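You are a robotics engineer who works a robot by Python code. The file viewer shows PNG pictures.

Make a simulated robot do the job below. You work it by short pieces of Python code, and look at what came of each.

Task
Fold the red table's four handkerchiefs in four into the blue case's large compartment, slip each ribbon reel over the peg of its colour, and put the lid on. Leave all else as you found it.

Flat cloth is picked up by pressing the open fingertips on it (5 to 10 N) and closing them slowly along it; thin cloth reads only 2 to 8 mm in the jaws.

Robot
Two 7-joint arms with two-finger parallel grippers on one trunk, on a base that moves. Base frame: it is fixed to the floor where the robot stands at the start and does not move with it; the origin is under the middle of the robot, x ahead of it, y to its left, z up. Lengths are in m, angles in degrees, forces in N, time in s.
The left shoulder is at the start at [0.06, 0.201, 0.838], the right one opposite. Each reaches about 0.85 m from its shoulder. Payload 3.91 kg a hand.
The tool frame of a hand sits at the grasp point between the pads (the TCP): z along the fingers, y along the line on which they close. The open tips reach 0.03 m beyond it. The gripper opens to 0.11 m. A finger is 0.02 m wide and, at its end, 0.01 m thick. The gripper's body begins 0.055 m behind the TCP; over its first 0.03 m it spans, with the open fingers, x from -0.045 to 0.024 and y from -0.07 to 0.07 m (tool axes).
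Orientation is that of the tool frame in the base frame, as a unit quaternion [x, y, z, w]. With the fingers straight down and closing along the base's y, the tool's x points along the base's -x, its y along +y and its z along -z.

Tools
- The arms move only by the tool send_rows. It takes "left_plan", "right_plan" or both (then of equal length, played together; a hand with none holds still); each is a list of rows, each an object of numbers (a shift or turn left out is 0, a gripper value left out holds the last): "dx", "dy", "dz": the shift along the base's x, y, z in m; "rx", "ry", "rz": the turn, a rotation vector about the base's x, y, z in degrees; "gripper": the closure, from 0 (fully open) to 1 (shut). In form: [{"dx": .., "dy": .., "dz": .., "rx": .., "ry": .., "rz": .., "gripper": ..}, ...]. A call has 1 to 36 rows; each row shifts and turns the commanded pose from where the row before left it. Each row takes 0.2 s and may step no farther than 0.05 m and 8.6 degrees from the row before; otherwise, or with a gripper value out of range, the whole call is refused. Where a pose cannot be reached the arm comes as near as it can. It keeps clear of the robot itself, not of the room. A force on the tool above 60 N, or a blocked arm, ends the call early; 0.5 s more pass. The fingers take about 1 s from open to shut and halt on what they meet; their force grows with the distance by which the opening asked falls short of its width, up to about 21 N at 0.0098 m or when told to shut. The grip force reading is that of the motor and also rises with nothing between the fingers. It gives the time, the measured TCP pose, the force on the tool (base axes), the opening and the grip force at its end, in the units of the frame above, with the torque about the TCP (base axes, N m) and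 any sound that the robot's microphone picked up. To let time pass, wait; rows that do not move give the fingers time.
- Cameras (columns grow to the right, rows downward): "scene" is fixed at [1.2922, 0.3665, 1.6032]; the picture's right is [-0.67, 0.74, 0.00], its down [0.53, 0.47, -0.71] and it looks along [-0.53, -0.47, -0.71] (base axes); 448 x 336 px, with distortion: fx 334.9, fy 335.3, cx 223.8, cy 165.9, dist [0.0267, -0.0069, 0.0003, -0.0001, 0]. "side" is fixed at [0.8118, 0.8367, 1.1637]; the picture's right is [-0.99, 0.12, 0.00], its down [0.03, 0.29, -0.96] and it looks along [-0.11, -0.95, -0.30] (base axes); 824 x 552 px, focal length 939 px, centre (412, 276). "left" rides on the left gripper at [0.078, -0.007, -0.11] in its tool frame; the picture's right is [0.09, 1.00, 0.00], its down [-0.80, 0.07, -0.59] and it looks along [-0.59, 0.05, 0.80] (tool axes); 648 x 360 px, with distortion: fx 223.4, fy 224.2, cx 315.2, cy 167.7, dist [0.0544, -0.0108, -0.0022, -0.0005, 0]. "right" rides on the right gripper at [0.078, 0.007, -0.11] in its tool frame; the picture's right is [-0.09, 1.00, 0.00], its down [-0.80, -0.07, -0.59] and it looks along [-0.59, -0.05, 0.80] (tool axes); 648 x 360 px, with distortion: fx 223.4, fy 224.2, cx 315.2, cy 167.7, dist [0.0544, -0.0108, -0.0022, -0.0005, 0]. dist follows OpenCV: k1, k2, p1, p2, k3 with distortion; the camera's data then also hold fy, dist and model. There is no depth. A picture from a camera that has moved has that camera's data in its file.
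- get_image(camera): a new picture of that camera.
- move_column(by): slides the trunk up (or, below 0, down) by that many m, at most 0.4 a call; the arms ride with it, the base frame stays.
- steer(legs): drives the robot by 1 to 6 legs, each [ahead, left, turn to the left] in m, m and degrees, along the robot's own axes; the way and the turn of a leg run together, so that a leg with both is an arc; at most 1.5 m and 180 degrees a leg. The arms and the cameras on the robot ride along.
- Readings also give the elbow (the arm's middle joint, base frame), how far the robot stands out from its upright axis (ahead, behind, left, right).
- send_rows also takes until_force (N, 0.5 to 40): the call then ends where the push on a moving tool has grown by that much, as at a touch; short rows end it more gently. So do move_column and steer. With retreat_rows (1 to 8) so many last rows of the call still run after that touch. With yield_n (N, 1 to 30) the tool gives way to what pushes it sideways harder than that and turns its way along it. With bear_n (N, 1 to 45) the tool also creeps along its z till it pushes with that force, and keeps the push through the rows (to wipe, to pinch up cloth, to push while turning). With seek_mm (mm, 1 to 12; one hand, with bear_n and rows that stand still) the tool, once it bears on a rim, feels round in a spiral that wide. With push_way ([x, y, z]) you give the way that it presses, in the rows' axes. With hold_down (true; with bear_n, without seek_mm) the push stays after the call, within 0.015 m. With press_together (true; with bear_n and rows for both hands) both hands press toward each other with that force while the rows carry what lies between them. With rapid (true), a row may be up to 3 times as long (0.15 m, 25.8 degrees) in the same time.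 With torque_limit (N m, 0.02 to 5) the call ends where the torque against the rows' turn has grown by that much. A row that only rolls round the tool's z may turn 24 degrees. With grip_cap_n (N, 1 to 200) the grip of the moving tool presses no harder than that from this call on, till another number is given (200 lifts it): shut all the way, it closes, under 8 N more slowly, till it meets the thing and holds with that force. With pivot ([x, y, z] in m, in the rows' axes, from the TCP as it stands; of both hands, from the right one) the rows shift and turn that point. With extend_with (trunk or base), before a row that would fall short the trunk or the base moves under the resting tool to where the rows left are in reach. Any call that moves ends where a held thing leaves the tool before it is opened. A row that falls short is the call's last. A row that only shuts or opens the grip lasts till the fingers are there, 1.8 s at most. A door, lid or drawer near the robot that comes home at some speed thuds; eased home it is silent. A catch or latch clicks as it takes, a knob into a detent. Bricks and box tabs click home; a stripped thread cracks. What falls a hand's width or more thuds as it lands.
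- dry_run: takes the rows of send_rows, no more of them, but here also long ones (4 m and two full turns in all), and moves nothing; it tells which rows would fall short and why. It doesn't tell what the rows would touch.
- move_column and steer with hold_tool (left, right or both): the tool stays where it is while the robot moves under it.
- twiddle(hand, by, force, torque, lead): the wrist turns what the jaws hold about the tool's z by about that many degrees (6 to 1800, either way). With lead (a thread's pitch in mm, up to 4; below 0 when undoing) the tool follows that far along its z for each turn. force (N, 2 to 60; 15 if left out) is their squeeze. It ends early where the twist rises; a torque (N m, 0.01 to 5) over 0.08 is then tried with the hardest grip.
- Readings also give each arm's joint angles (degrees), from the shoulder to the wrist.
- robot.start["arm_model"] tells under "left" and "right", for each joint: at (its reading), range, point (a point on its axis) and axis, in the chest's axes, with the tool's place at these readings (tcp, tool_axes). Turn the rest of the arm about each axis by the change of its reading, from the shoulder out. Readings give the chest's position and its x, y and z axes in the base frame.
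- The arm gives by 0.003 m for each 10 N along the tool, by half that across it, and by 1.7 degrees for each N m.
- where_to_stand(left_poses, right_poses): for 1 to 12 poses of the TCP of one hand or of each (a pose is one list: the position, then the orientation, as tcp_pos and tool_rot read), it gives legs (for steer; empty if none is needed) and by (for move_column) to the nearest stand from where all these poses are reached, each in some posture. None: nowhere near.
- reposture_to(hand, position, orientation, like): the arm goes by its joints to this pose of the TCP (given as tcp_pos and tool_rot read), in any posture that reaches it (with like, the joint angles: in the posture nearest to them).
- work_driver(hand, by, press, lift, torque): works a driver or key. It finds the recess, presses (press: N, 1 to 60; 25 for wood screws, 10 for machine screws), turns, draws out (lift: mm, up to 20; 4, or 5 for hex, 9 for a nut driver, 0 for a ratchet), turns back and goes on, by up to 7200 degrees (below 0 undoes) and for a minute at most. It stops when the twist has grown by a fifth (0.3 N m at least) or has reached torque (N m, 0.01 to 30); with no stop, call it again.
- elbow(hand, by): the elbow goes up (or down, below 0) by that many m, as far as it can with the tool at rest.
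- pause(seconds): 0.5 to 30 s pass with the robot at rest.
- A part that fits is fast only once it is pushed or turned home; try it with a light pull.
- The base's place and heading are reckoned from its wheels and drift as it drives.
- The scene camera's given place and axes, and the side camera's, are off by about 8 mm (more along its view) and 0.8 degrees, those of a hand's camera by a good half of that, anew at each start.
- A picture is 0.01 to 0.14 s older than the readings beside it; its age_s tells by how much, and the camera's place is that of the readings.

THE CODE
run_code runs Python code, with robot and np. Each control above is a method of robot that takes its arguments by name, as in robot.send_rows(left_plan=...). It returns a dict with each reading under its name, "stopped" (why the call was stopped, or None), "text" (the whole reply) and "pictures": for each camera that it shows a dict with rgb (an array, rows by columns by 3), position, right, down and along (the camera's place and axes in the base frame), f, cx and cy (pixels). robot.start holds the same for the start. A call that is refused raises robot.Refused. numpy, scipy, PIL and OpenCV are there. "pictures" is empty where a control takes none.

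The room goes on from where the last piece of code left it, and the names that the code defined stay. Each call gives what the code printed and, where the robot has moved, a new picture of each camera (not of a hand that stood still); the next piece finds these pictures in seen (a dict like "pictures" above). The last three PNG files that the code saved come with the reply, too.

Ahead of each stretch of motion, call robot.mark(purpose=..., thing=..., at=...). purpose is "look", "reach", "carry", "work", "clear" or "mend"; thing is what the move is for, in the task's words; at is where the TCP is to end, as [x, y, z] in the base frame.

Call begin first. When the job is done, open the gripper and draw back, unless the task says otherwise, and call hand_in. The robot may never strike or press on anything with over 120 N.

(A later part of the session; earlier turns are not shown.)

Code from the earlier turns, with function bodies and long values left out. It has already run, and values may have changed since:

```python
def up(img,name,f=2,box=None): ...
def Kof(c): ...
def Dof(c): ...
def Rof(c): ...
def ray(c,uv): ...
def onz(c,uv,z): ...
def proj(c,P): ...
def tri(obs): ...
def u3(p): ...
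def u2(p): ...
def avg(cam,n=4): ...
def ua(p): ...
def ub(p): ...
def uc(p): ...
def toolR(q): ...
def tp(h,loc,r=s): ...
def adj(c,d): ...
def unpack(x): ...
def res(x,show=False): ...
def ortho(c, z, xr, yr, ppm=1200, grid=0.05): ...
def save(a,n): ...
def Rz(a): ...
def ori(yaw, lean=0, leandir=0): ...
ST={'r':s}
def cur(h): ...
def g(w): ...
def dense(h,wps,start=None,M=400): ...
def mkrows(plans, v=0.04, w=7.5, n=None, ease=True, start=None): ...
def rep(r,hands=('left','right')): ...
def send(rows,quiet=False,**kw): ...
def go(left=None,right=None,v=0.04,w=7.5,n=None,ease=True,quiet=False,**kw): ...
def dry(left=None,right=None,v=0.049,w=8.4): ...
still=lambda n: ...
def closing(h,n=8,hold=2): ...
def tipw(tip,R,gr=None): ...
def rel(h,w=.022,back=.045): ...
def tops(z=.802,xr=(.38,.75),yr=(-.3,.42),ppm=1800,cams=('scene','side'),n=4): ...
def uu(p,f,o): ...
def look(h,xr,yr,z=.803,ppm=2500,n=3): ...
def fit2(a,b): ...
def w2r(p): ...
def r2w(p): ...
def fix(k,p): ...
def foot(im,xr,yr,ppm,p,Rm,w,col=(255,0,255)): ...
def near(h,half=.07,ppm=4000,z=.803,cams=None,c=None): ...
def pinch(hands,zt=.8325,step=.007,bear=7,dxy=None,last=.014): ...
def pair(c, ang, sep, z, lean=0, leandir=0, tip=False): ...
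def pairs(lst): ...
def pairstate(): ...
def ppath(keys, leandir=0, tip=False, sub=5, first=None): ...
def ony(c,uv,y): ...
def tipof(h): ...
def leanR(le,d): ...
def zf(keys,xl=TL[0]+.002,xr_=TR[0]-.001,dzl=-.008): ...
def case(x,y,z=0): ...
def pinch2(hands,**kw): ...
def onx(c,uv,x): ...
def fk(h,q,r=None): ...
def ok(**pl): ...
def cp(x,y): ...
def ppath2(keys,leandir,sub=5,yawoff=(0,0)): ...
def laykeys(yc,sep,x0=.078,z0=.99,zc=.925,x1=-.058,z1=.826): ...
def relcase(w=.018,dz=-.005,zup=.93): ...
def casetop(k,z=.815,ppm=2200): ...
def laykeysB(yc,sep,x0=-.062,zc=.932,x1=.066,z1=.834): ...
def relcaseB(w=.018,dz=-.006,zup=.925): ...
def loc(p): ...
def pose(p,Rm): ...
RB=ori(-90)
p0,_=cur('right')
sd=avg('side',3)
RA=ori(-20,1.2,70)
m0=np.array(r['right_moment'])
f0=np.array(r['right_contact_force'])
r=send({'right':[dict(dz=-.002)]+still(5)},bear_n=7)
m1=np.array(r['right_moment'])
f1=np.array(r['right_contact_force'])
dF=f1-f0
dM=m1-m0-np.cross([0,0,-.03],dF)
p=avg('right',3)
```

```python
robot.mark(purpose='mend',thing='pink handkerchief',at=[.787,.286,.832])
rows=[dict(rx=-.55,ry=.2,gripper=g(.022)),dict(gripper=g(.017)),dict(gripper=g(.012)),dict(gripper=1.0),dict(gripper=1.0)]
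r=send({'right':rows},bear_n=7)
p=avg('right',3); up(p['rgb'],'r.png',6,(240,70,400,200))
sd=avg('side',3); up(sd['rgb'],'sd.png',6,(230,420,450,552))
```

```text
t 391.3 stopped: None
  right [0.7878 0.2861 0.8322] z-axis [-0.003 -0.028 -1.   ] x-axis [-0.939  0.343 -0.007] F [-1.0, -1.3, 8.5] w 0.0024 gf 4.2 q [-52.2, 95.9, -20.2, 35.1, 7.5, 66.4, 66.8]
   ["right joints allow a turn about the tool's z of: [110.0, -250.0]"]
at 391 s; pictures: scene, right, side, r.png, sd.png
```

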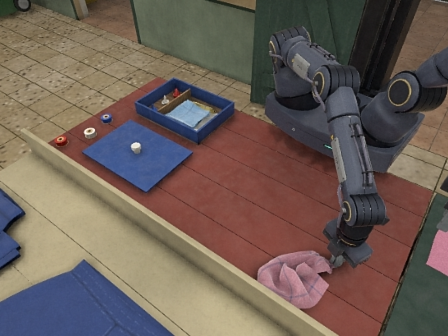

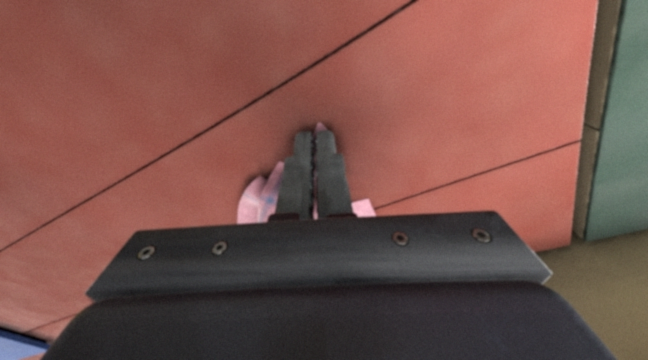

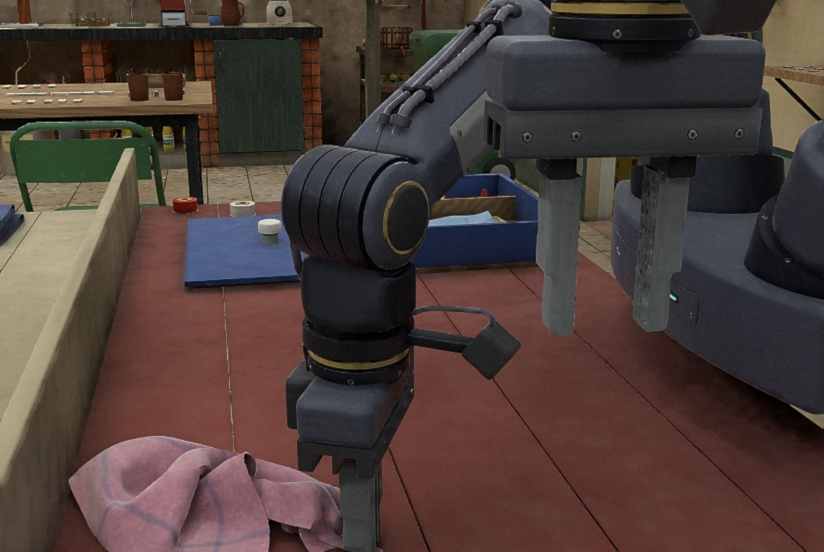

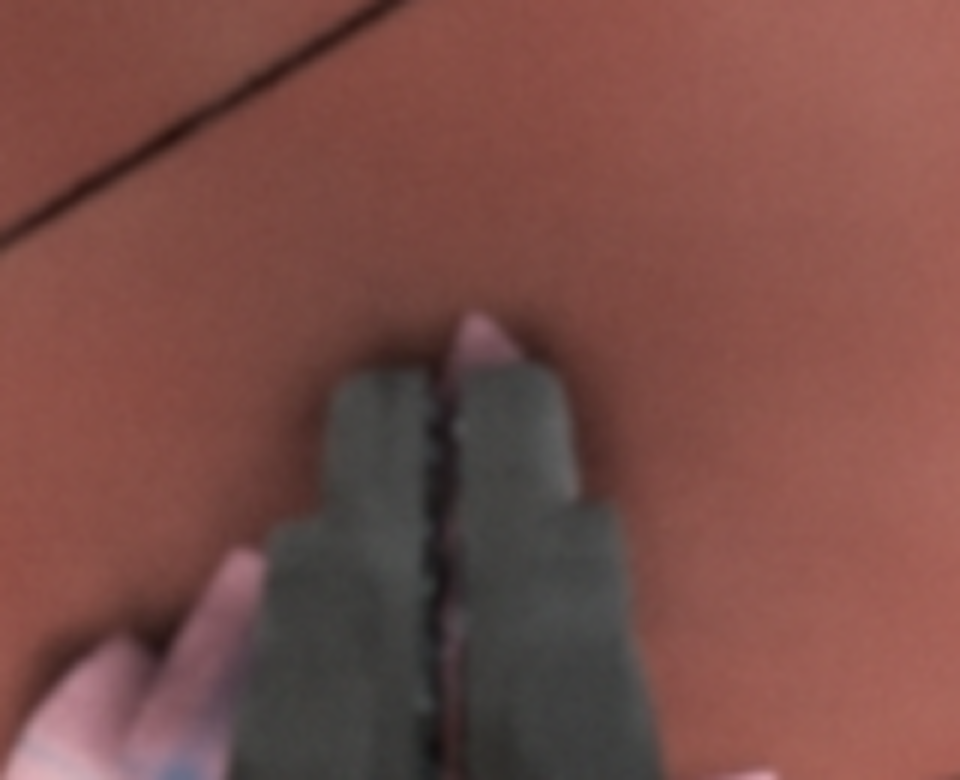

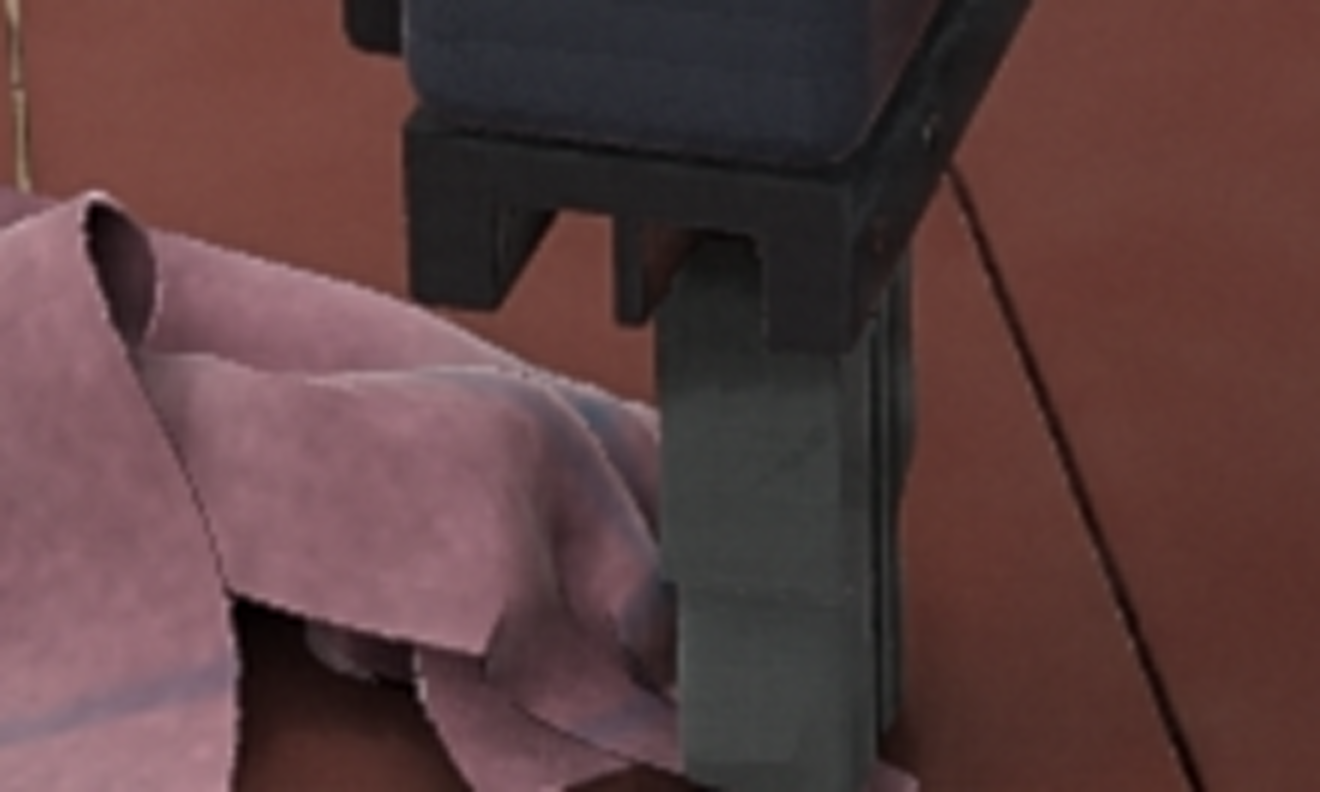

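```python
r=send({'right':[dict(gripper=1.0),dict(gripper=1.0)]})
```

```text
t 391.8 stopped: None
  right [0.7877 0.2861 0.8322] z-axis [-0.003 -0.028 -1.   ] x-axis [-0.939  0.343 -0.007] F [-0.9, -1.0, 8.0] w 0.0024 gf 4.9 q [-52.2, 95.9, -20.2, 35.1, 7.5, 66.4, 66.8]
   ["right joints allow a turn about the tool's z of: [110.0, -250.0]"]
at 392 s; pictures: scene, side
```

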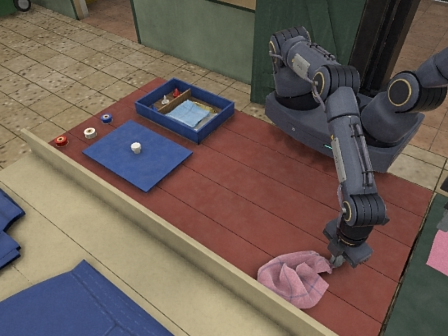

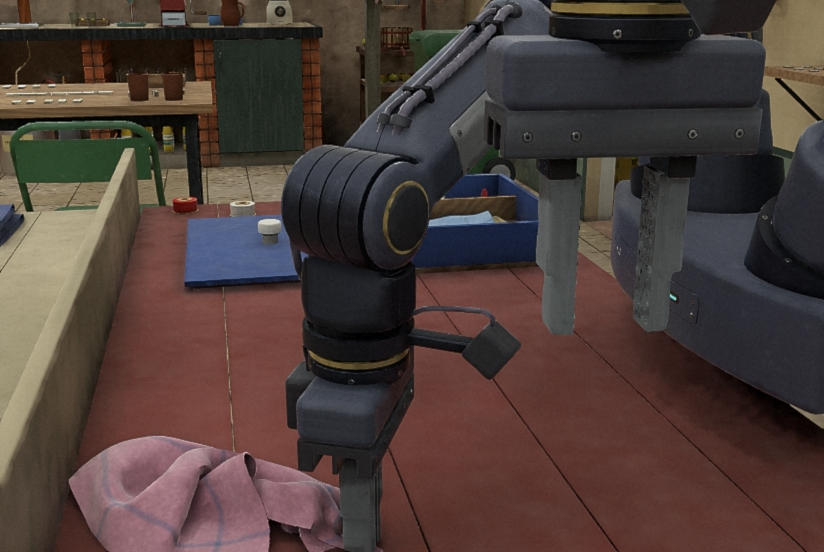

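```python
r=robot.pause(seconds=1.5); ST['r']=r; rep(r,['right'])
```

```text
t 393.3 stopped: None
  right [0.7877 0.2861 0.8322] z-axis [-0.003 -0.028 -1.   ] x-axis [-0.939  0.343 -0.007] F [-1.0, -1.4, 7.8] w 0.0024 gf 4.5 q [-52.2, 95.9, -20.2, 35.1, 7.5, 66.4, 66.8]
at 393 s; pictures: scene, side
```

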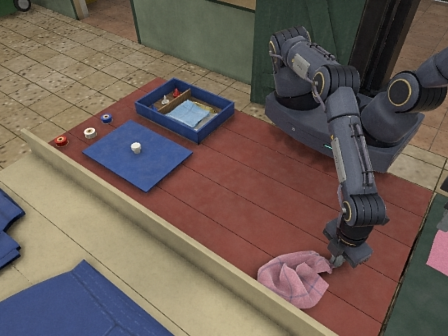

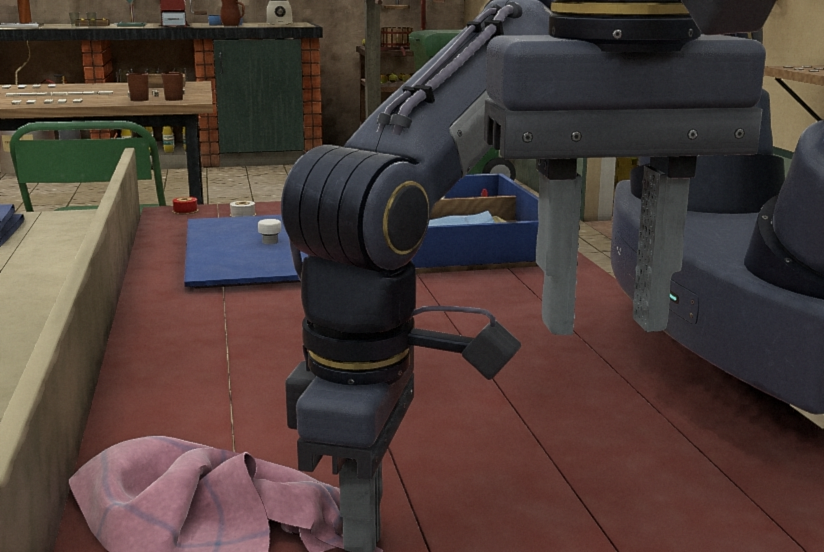

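```python
robot.mark(purpose='work',thing='pink handkerchief',at=[.7877,.2861,.832])
r=send({'right':[dict(gripper=g(.006)),dict(gripper=1.0)]})
p=avg('right',3); up(p['rgb'],'r.png',6,(240,70,400,200))
```

```text
t 395.1 stopped: None
  right [0.7881 0.2866 0.8326] z-axis [-0.006 -0.031 -0.999] x-axis [-0.939  0.343 -0.006] F [-0.1, -0.1, 2.6] w 0.0015 gf 21.2 q [-52.2, 96.1, -20.2, 34.5, 7.5, 67.0, 66.8]
   ["right joints allow a turn about the tool's z of: [110.0, -250.0]"]
at 395 s; pictures: scene, side, r.png
```

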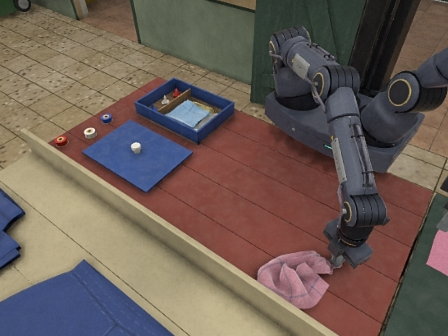

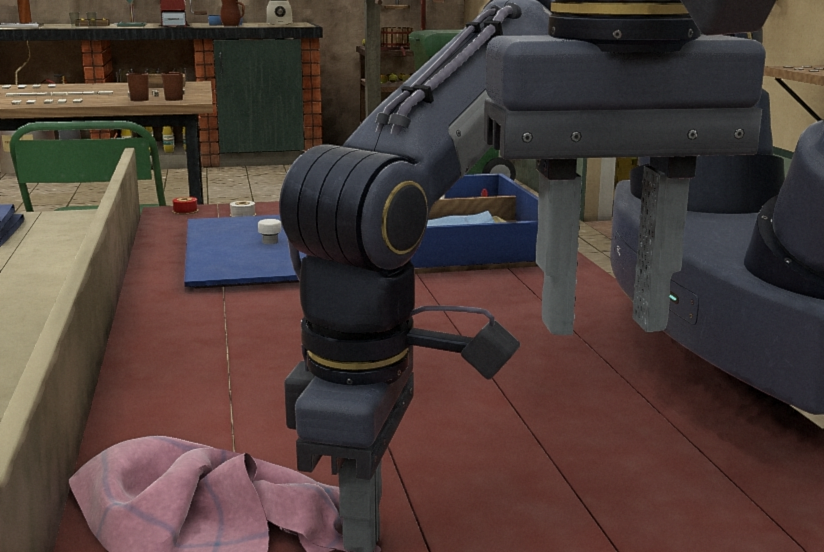

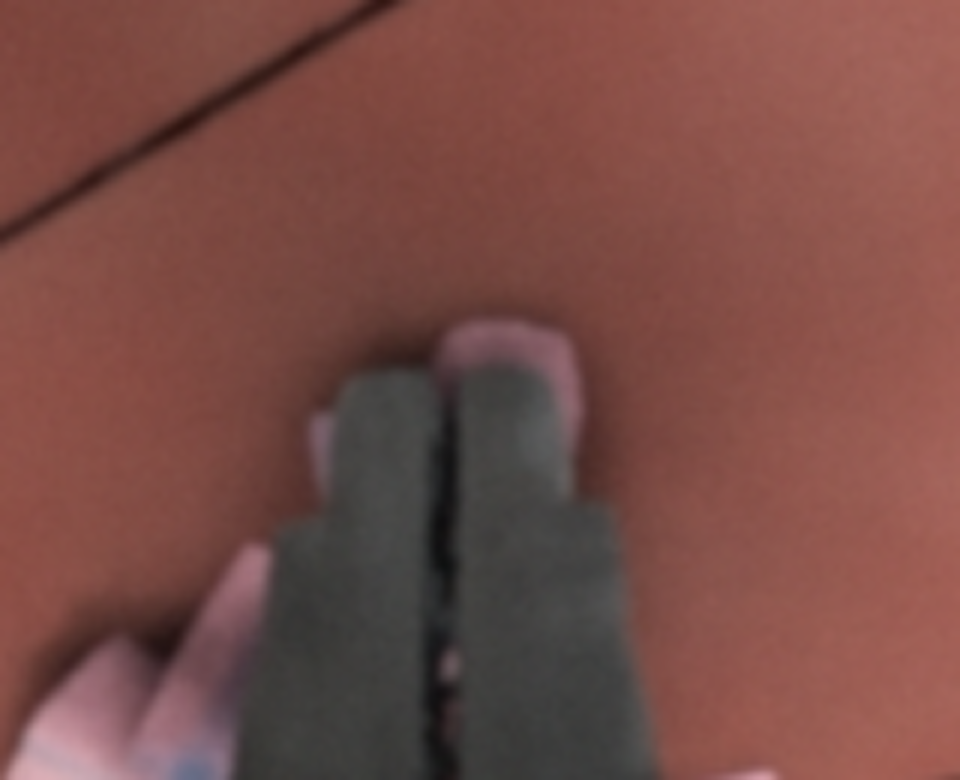

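```python
p0,R0r=cur('right')
wr=[(p0+[-.006,-.002,.025],ori(-18),1.0),((.745,.255,.878),ori(-4),1.0),((.718,.232,.885),ori(8),1.0),((.718,.232,.885),ori(8),1.0)]
wl=[((.685,.435,1.04),RB,g(.034)),((.73,.42,1.02),RB,g(.032)),((.81,.355,.955),RB,g(.03)),((.864,.297,.885),RB,g(.03))]
if ok(left=wl,right=wr):
    robot.mark(purpose='reach',thing='pink handkerchief',at=[.864,.297,.885])
    r=go(left=wl,right=wr,v=.022)
    save(near('left',.07,7000,z=.803),'n.png')
    sd=avg('side',3); up(sd['rgb'],'sd.png',4,(55,340,500,552))
    sc=avg('scene',4); up(sc['rgb'],'sc.png',9,(240,200,400,320))
```

```text
every row is in reach
t 398.7 stopped: None
  left [0.8643 0.2968 0.8852] z-axis [ 0.003  0.003 -1.   ] x-axis [-0.007  1.     0.003] F [0.2, 0.8, 0.1] w 0.0306 gf 0.0 q [26.0, 52.0, 27.5, 85.0, -52.7, 56.1, -63.5]
  right [0.7171 0.2309 0.8813] z-axis [-0.008  0.001 -1.   ] x-axis [-0.99  -0.138  0.008] F [0.0, -0.1, 0.0] w 0.0015 gf 21.6 q [-56.7, 74.1, -13.8, 72.7, 1.6, 49.7, 41.6]
   ["left joints allow a turn about the tool's z of: [110.0, -290.0]", "right joints allow a turn about the tool's z of: [160.0, -250.0]"]
at 399 s; pictures: scene, right, left, side, n.png, sd.png, sc.png
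```

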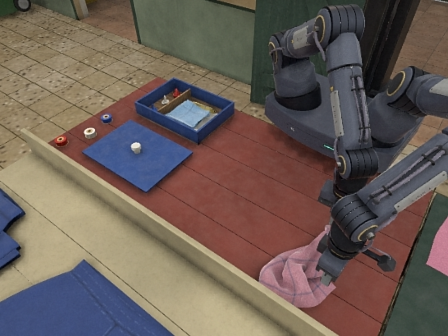

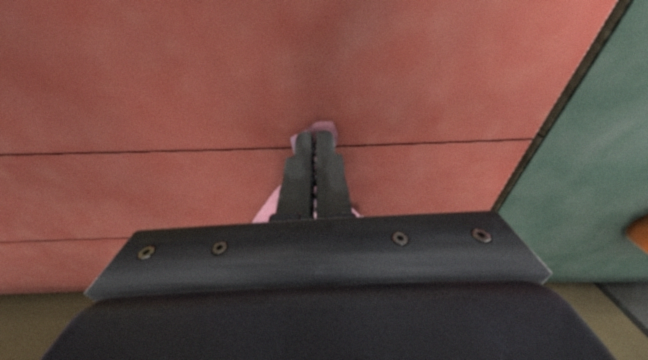

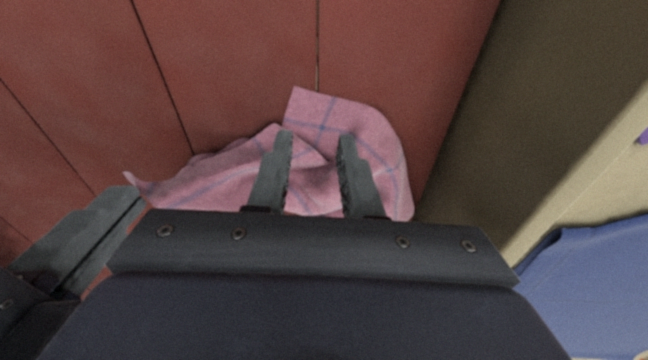

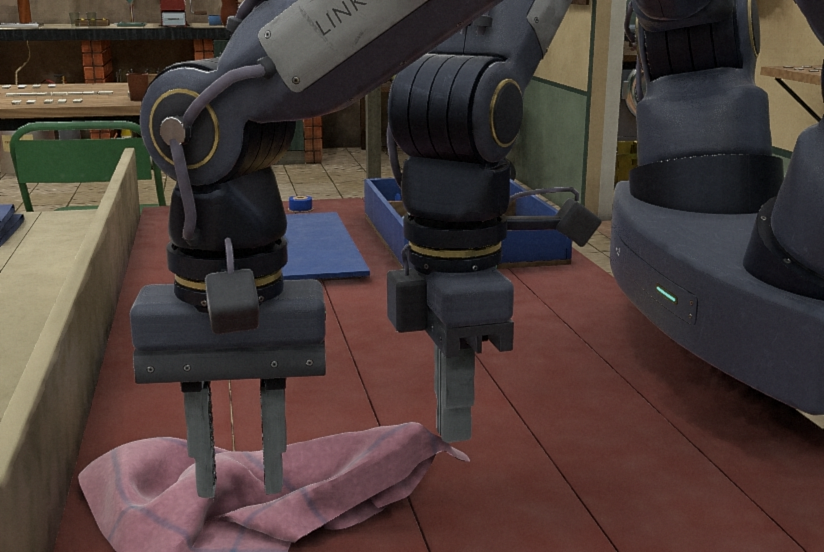

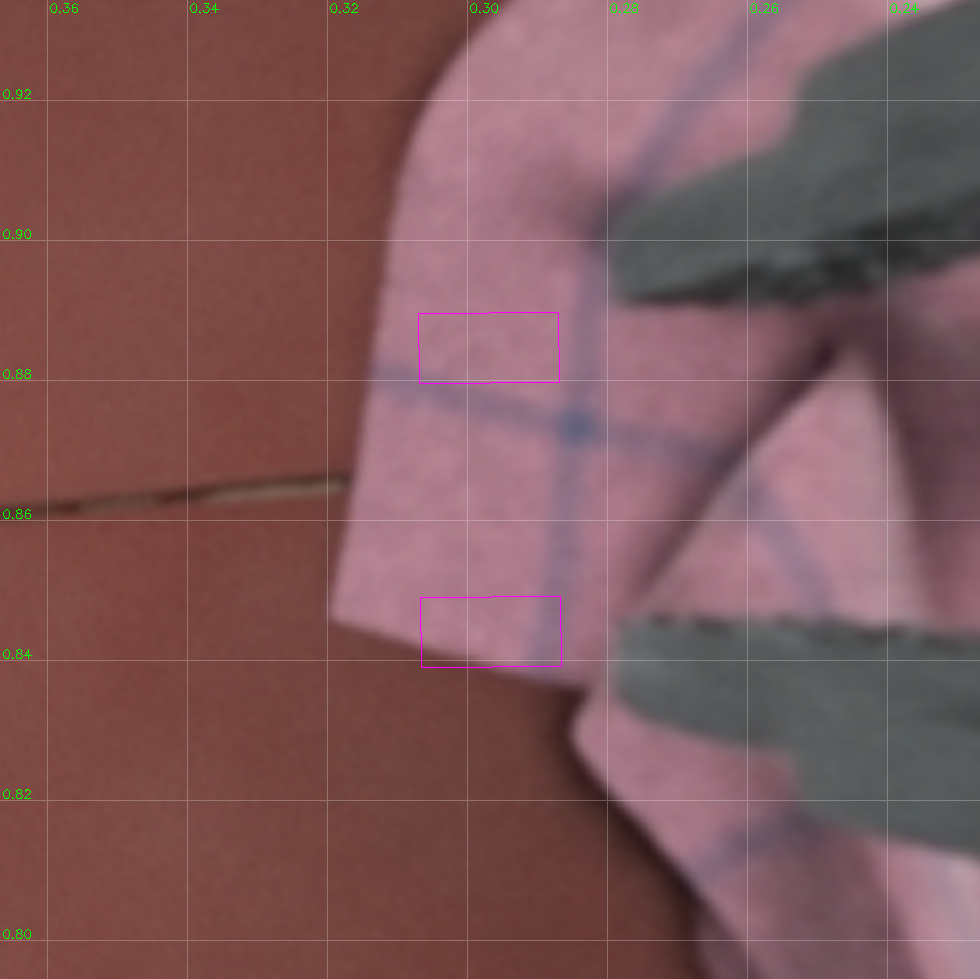

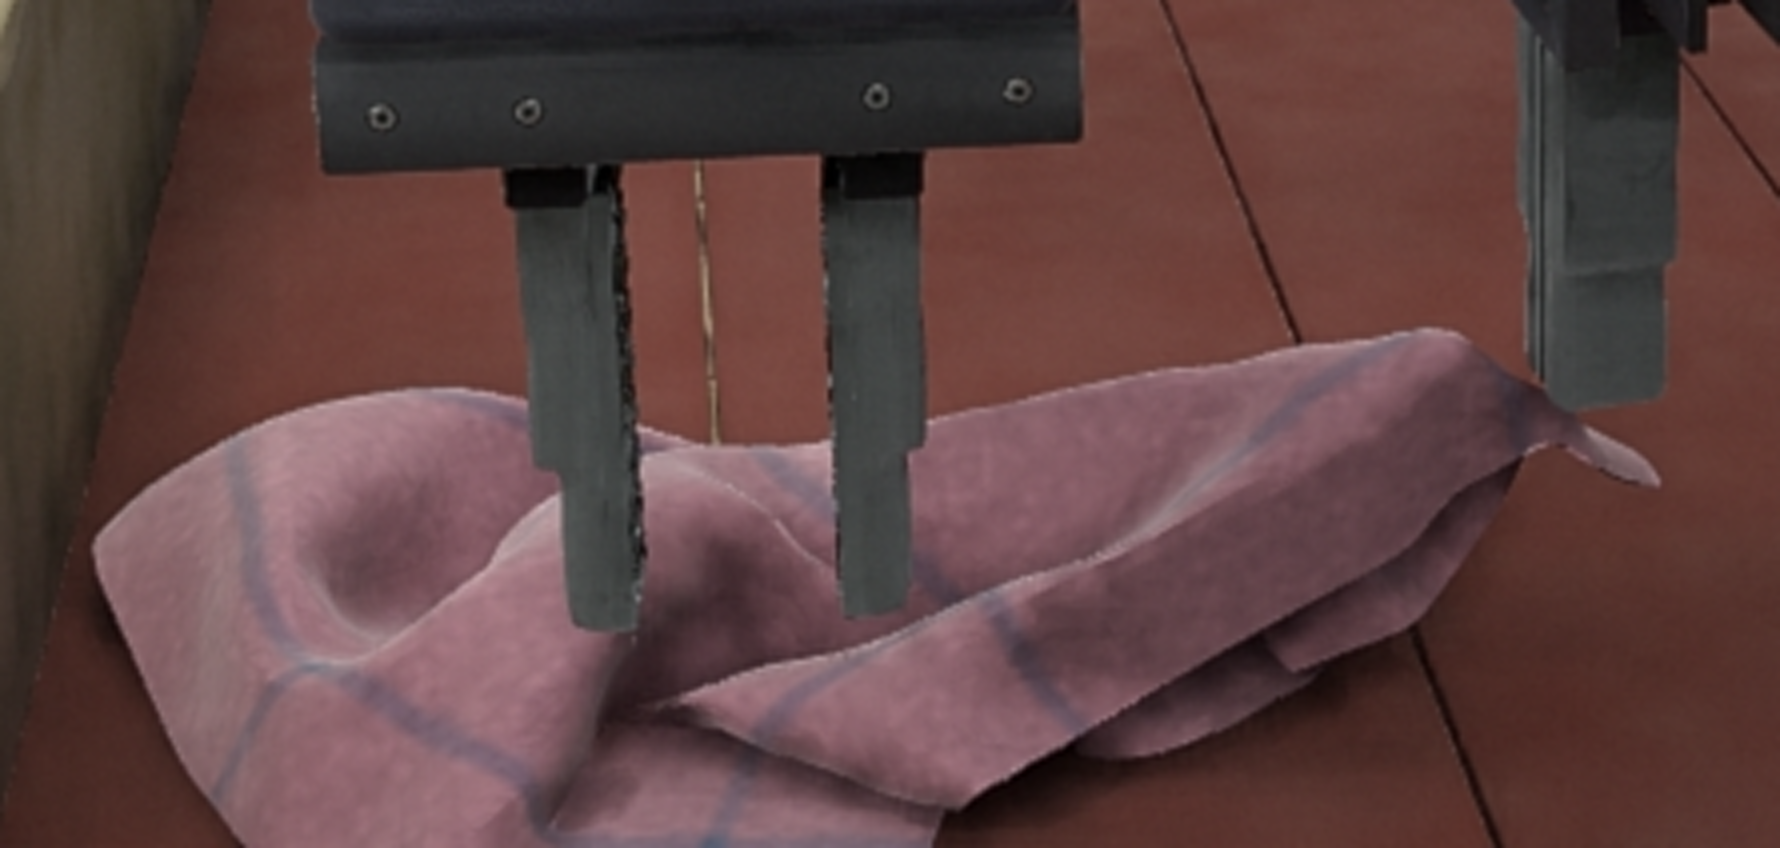

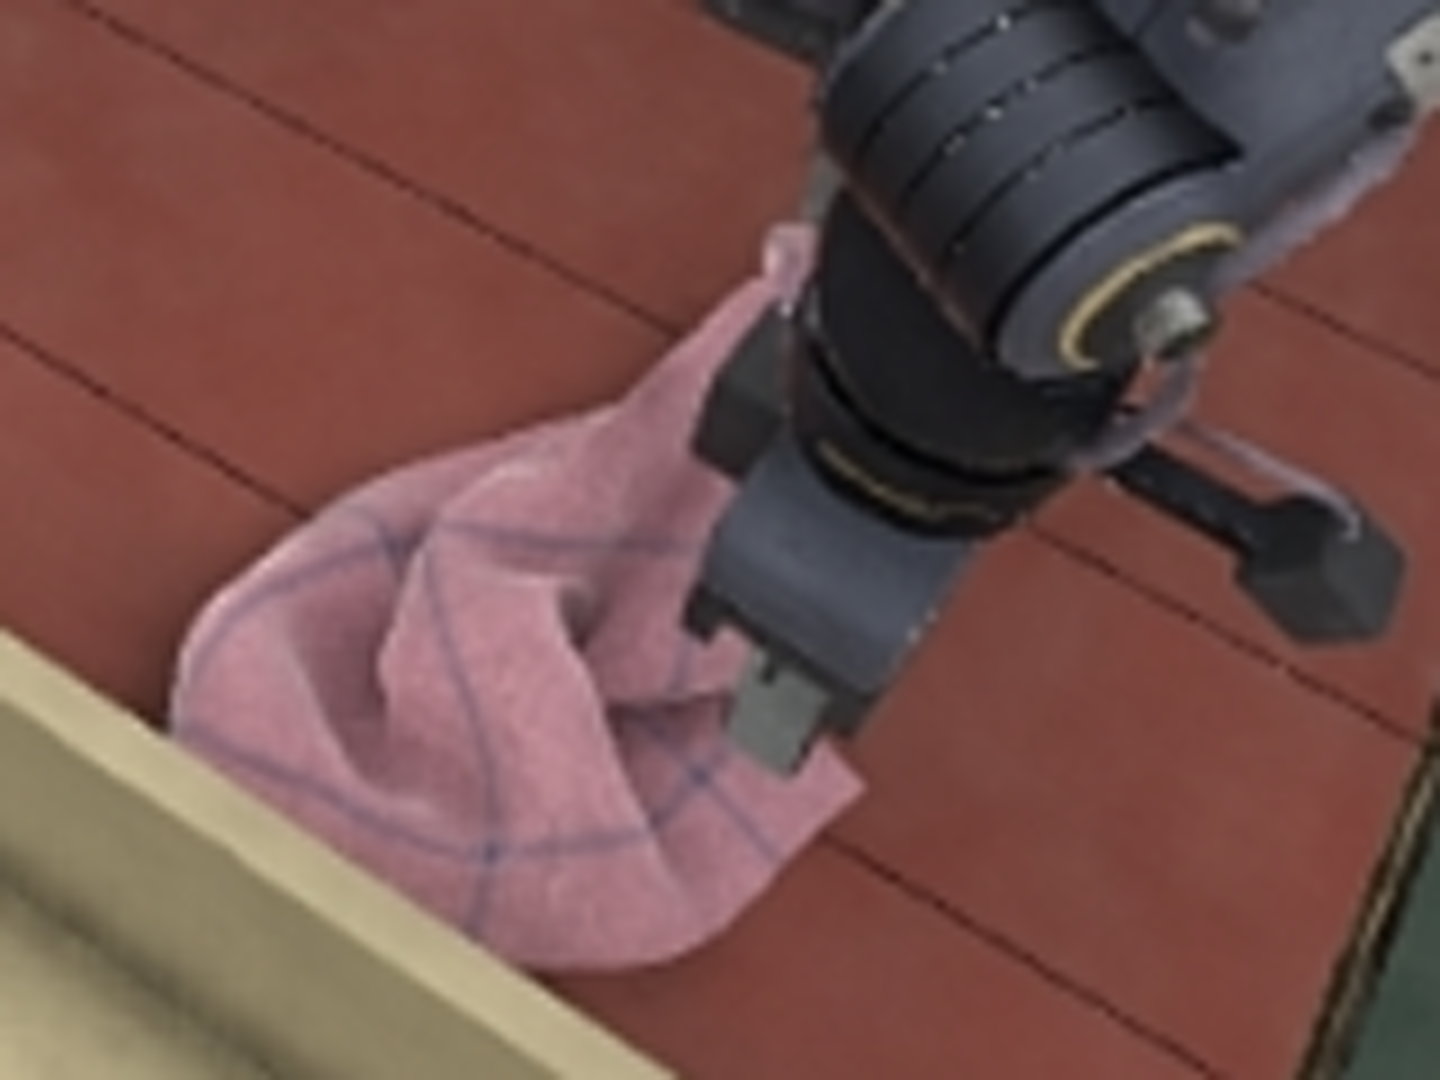

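```python
RB=ori(-103)
robot.mark(purpose='work',thing='pink handkerchief',at=[.863,.3035,.832])
r=go(left=[((.8632,.3025,.858),RB,g(.03)),((.8635,.3035,.837),RB,g(.03))],v=.016)
r=pinch(['left'],zt=.832,step=.006)
p=avg('left',3); up(p['rgb'],'r.png',6,(240,70,400,200))
```

```text
t 400.0 stopped: None
  left [0.8637 0.3029 0.837 ] z-axis [-0.003  0.    -1.   ] x-axis [ 0.23   0.973 -0.   ] F [-0.1, 0.8, -0.2] w 0.0306 gf 0.1 q [28.1, 57.9, 26.8, 83.5, -57.1, 52.8, -76.1]
   ["left joints allow a turn about the tool's z of: [100.0, -300.0]"]
t 403.6 stopped: None
  left [0.864  0.303  0.8313] z-axis [ 0.007  0.001 -1.   ] x-axis [0.229 0.973 0.002] F [1.3, 0.8, 6.6] w 0.0018 gf 21.3 q [28.1, 58.4, 26.3, 83.6, -57.6, 51.6, -75.6]
   ["left joints allow a turn about the tool's z of: [100.0, -300.0]"]
at 404 s; pictures: scene, left, side, r.png
```

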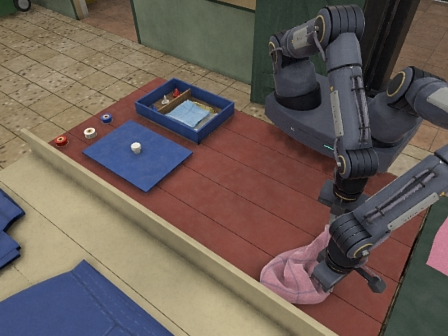

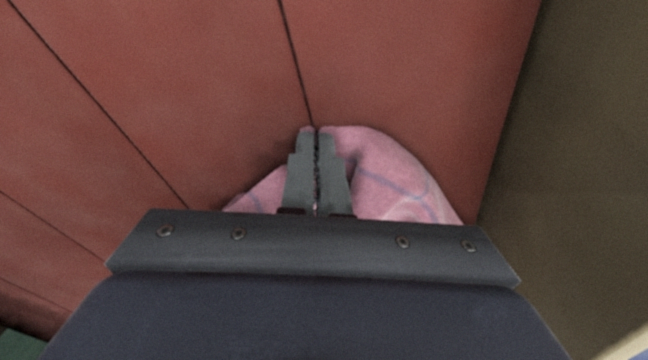

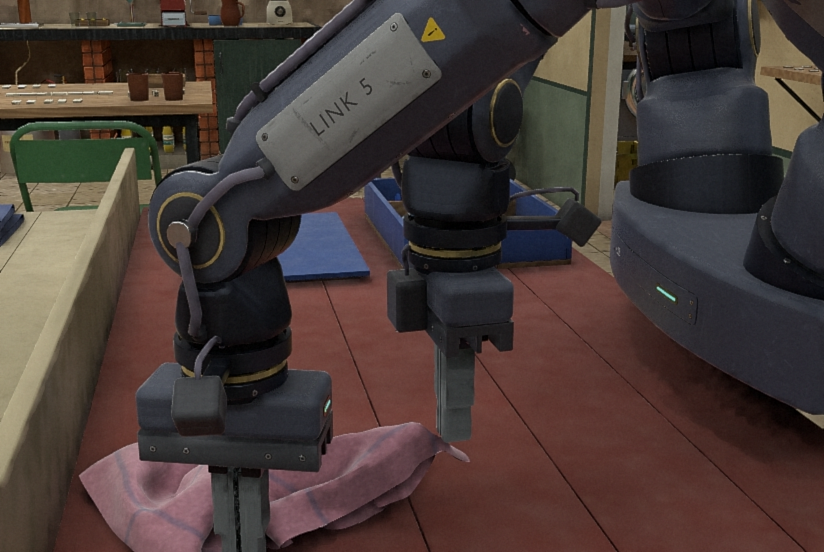

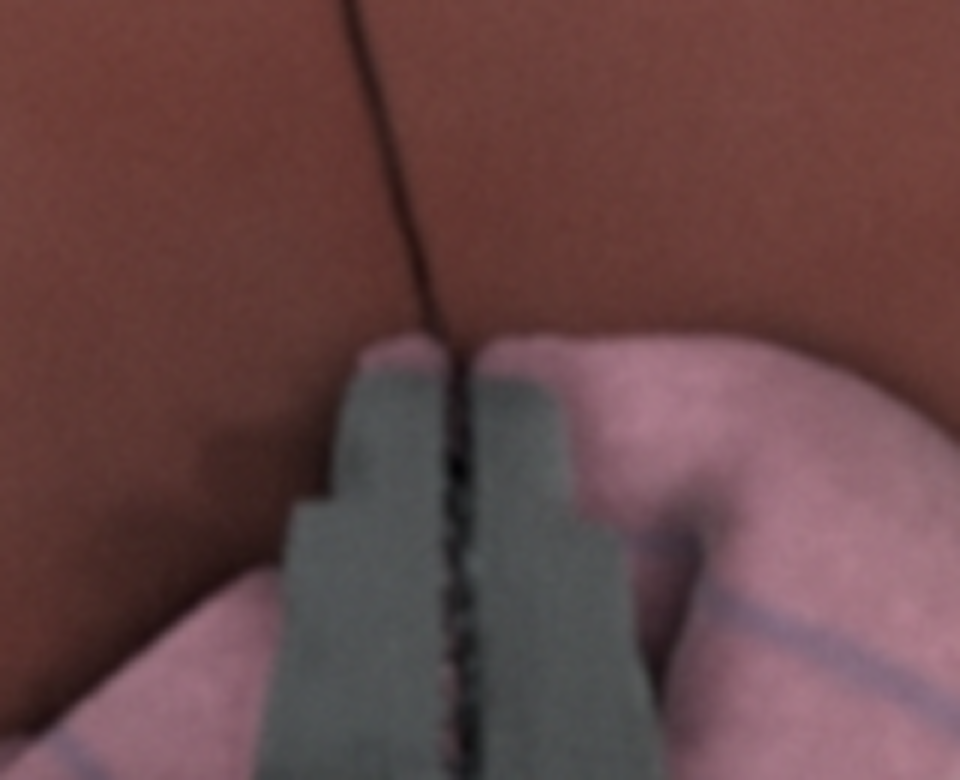

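```python
wl=[((.860,.303,.895),ori(-103),1.0),((.825,.285,1.0),ori(-106),1.0),((.775,.25,1.085),ori(-100),1.0),((.75,.205,1.12),ori(-90),1.0)]
wr=[((.713,.218,.92),ori(16),1.0),((.708,.137,1.01),ori(48),1.0),((.728,.048,1.088),ori(76),1.0),((.75,-.007,1.12),ori(90),1.0)]
if ok(left=wl,right=wr):
    robot.mark(purpose='work',thing='pink handkerchief',at=[.75,-.007,1.12])
    r=go(left=wl,right=wr,v=.018,w=5)
    sc=avg('scene',4); up(sc['rgb'],'sc.png',7,(200,80,400,280))
```

```text
every row is in reach
t 409.2 stopped: None
  left [0.7494 0.2051 1.1167] z-axis [-0.008 -0.006 -1.   ] x-axis [ 0.003  1.    -0.006] F [0.3, 0.8, -0.1] w 0.0018 gf 21.4 q [18.7, 19.6, 41.3, 99.5, -32.0, 76.3, -57.2]
  right [ 0.7497 -0.0071  1.1193] z-axis [-0.004 -0.001 -1.   ] x-axis [ 0.003 -1.     0.001] F [0.0, -0.3, -0.3] w 0.0015 gf 20.6 q [-31.5, 28.4, 1.6, 91.3, -18.4, 72.6, -50.2]
   ["left joints allow a turn about the tool's z of: [140.0, -240.0]", "right joints allow a turn about the tool's z of: [290.0, -130.0]"]
at 409 s; pictures: scene, right, left, side, sc.png
```

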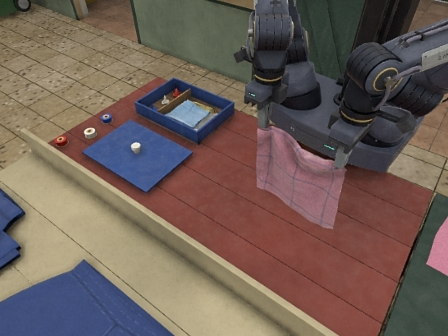

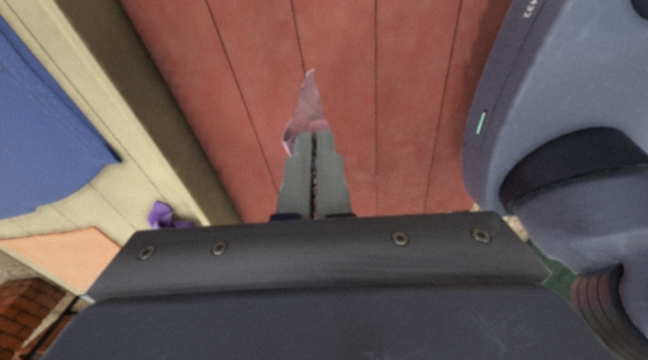

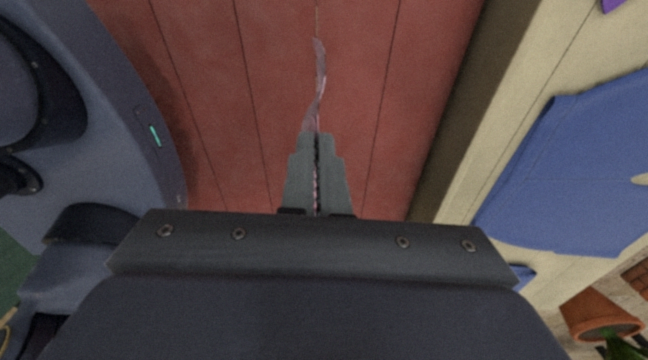

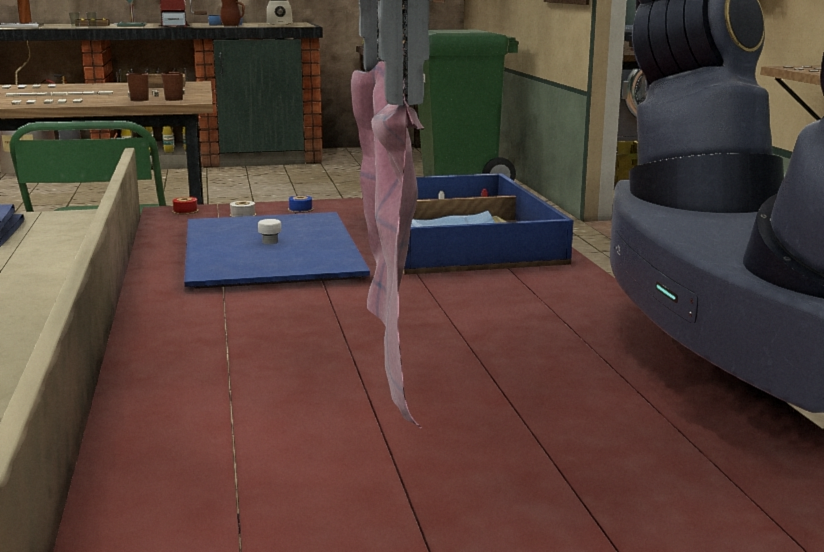

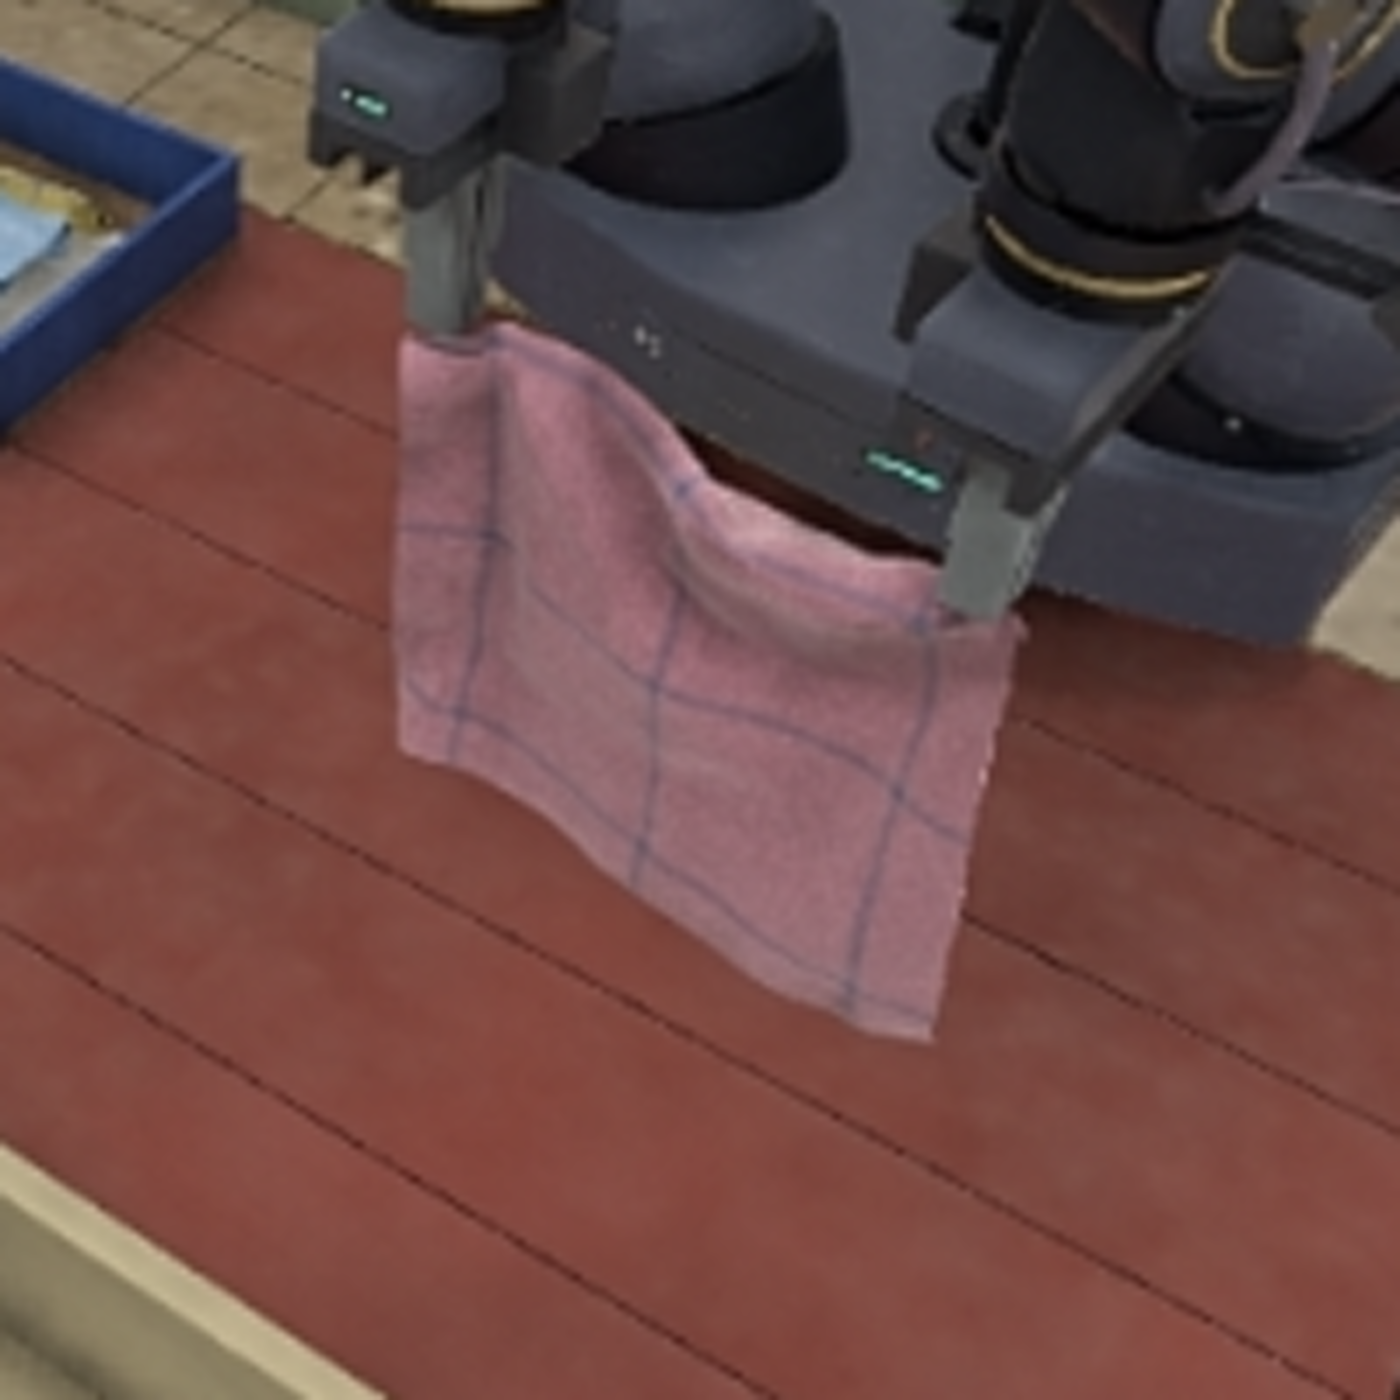

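```python
c0,a0,s0,z0=pairstate(); CXp=.755; SP=.226
keys=[(*c0,a0,s0,z0-.03,0),(CXp,.055,45,.22,1.085,0),(CXp,.0,90,SP,1.07,0)]
P=ppath2(keys,90,sub=4)
zf=[keys[-1],(CXp,.01,90,SP,1.03,0),(CXp,.16,90,SP,.89,0),(CXp,.10,90,SP,.84,0),(CXp,.049,90,SP,.806,0)]
P2=ppath2(zf,90,sub=2)
if ok(**{h:P[h]+P2[h] for h in P}):
    robot.mark(purpose='work',thing='pink handkerchief',at=[float(x) for x in P['right'][-1][0]])
    r=go(**P,v=.025,w=6)
    sdv=fix('side',avg('side',3)); up(sdv['rgb'],'sd.png',3,(200,40,600,400))
```

```text
every row is in reach
t 413.7 stopped: None
  left [0.6425 0.0003 1.1002] z-axis [-0.004  0.004 -1.   ] x-axis [-1.     0.004  0.004] F [0.2, 0.7, -0.3] w 0.0018 gf 20.7 q [-21.3, 28.3, 34.0, 105.5, -28.6, 70.8, 69.1]
  right [ 0.8681 -0.0006  1.1   ] z-axis [-0.01   0.006 -1.   ] x-axis [ 1.    -0.002 -0.01 ] F [-0.3, -0.1, -0.1] w 0.0015 gf 21.5 q [-17.2, 47.2, 16.6, 64.4, -29.3, 81.9, -143.2]
   ["left joints allow a turn about the tool's z of: [270.0, -120.0]", "right joints allow a turn about the tool's z of: [230.0, -30.0]"]
at 414 s; pictures: scene, right, left, side, sd.png
```

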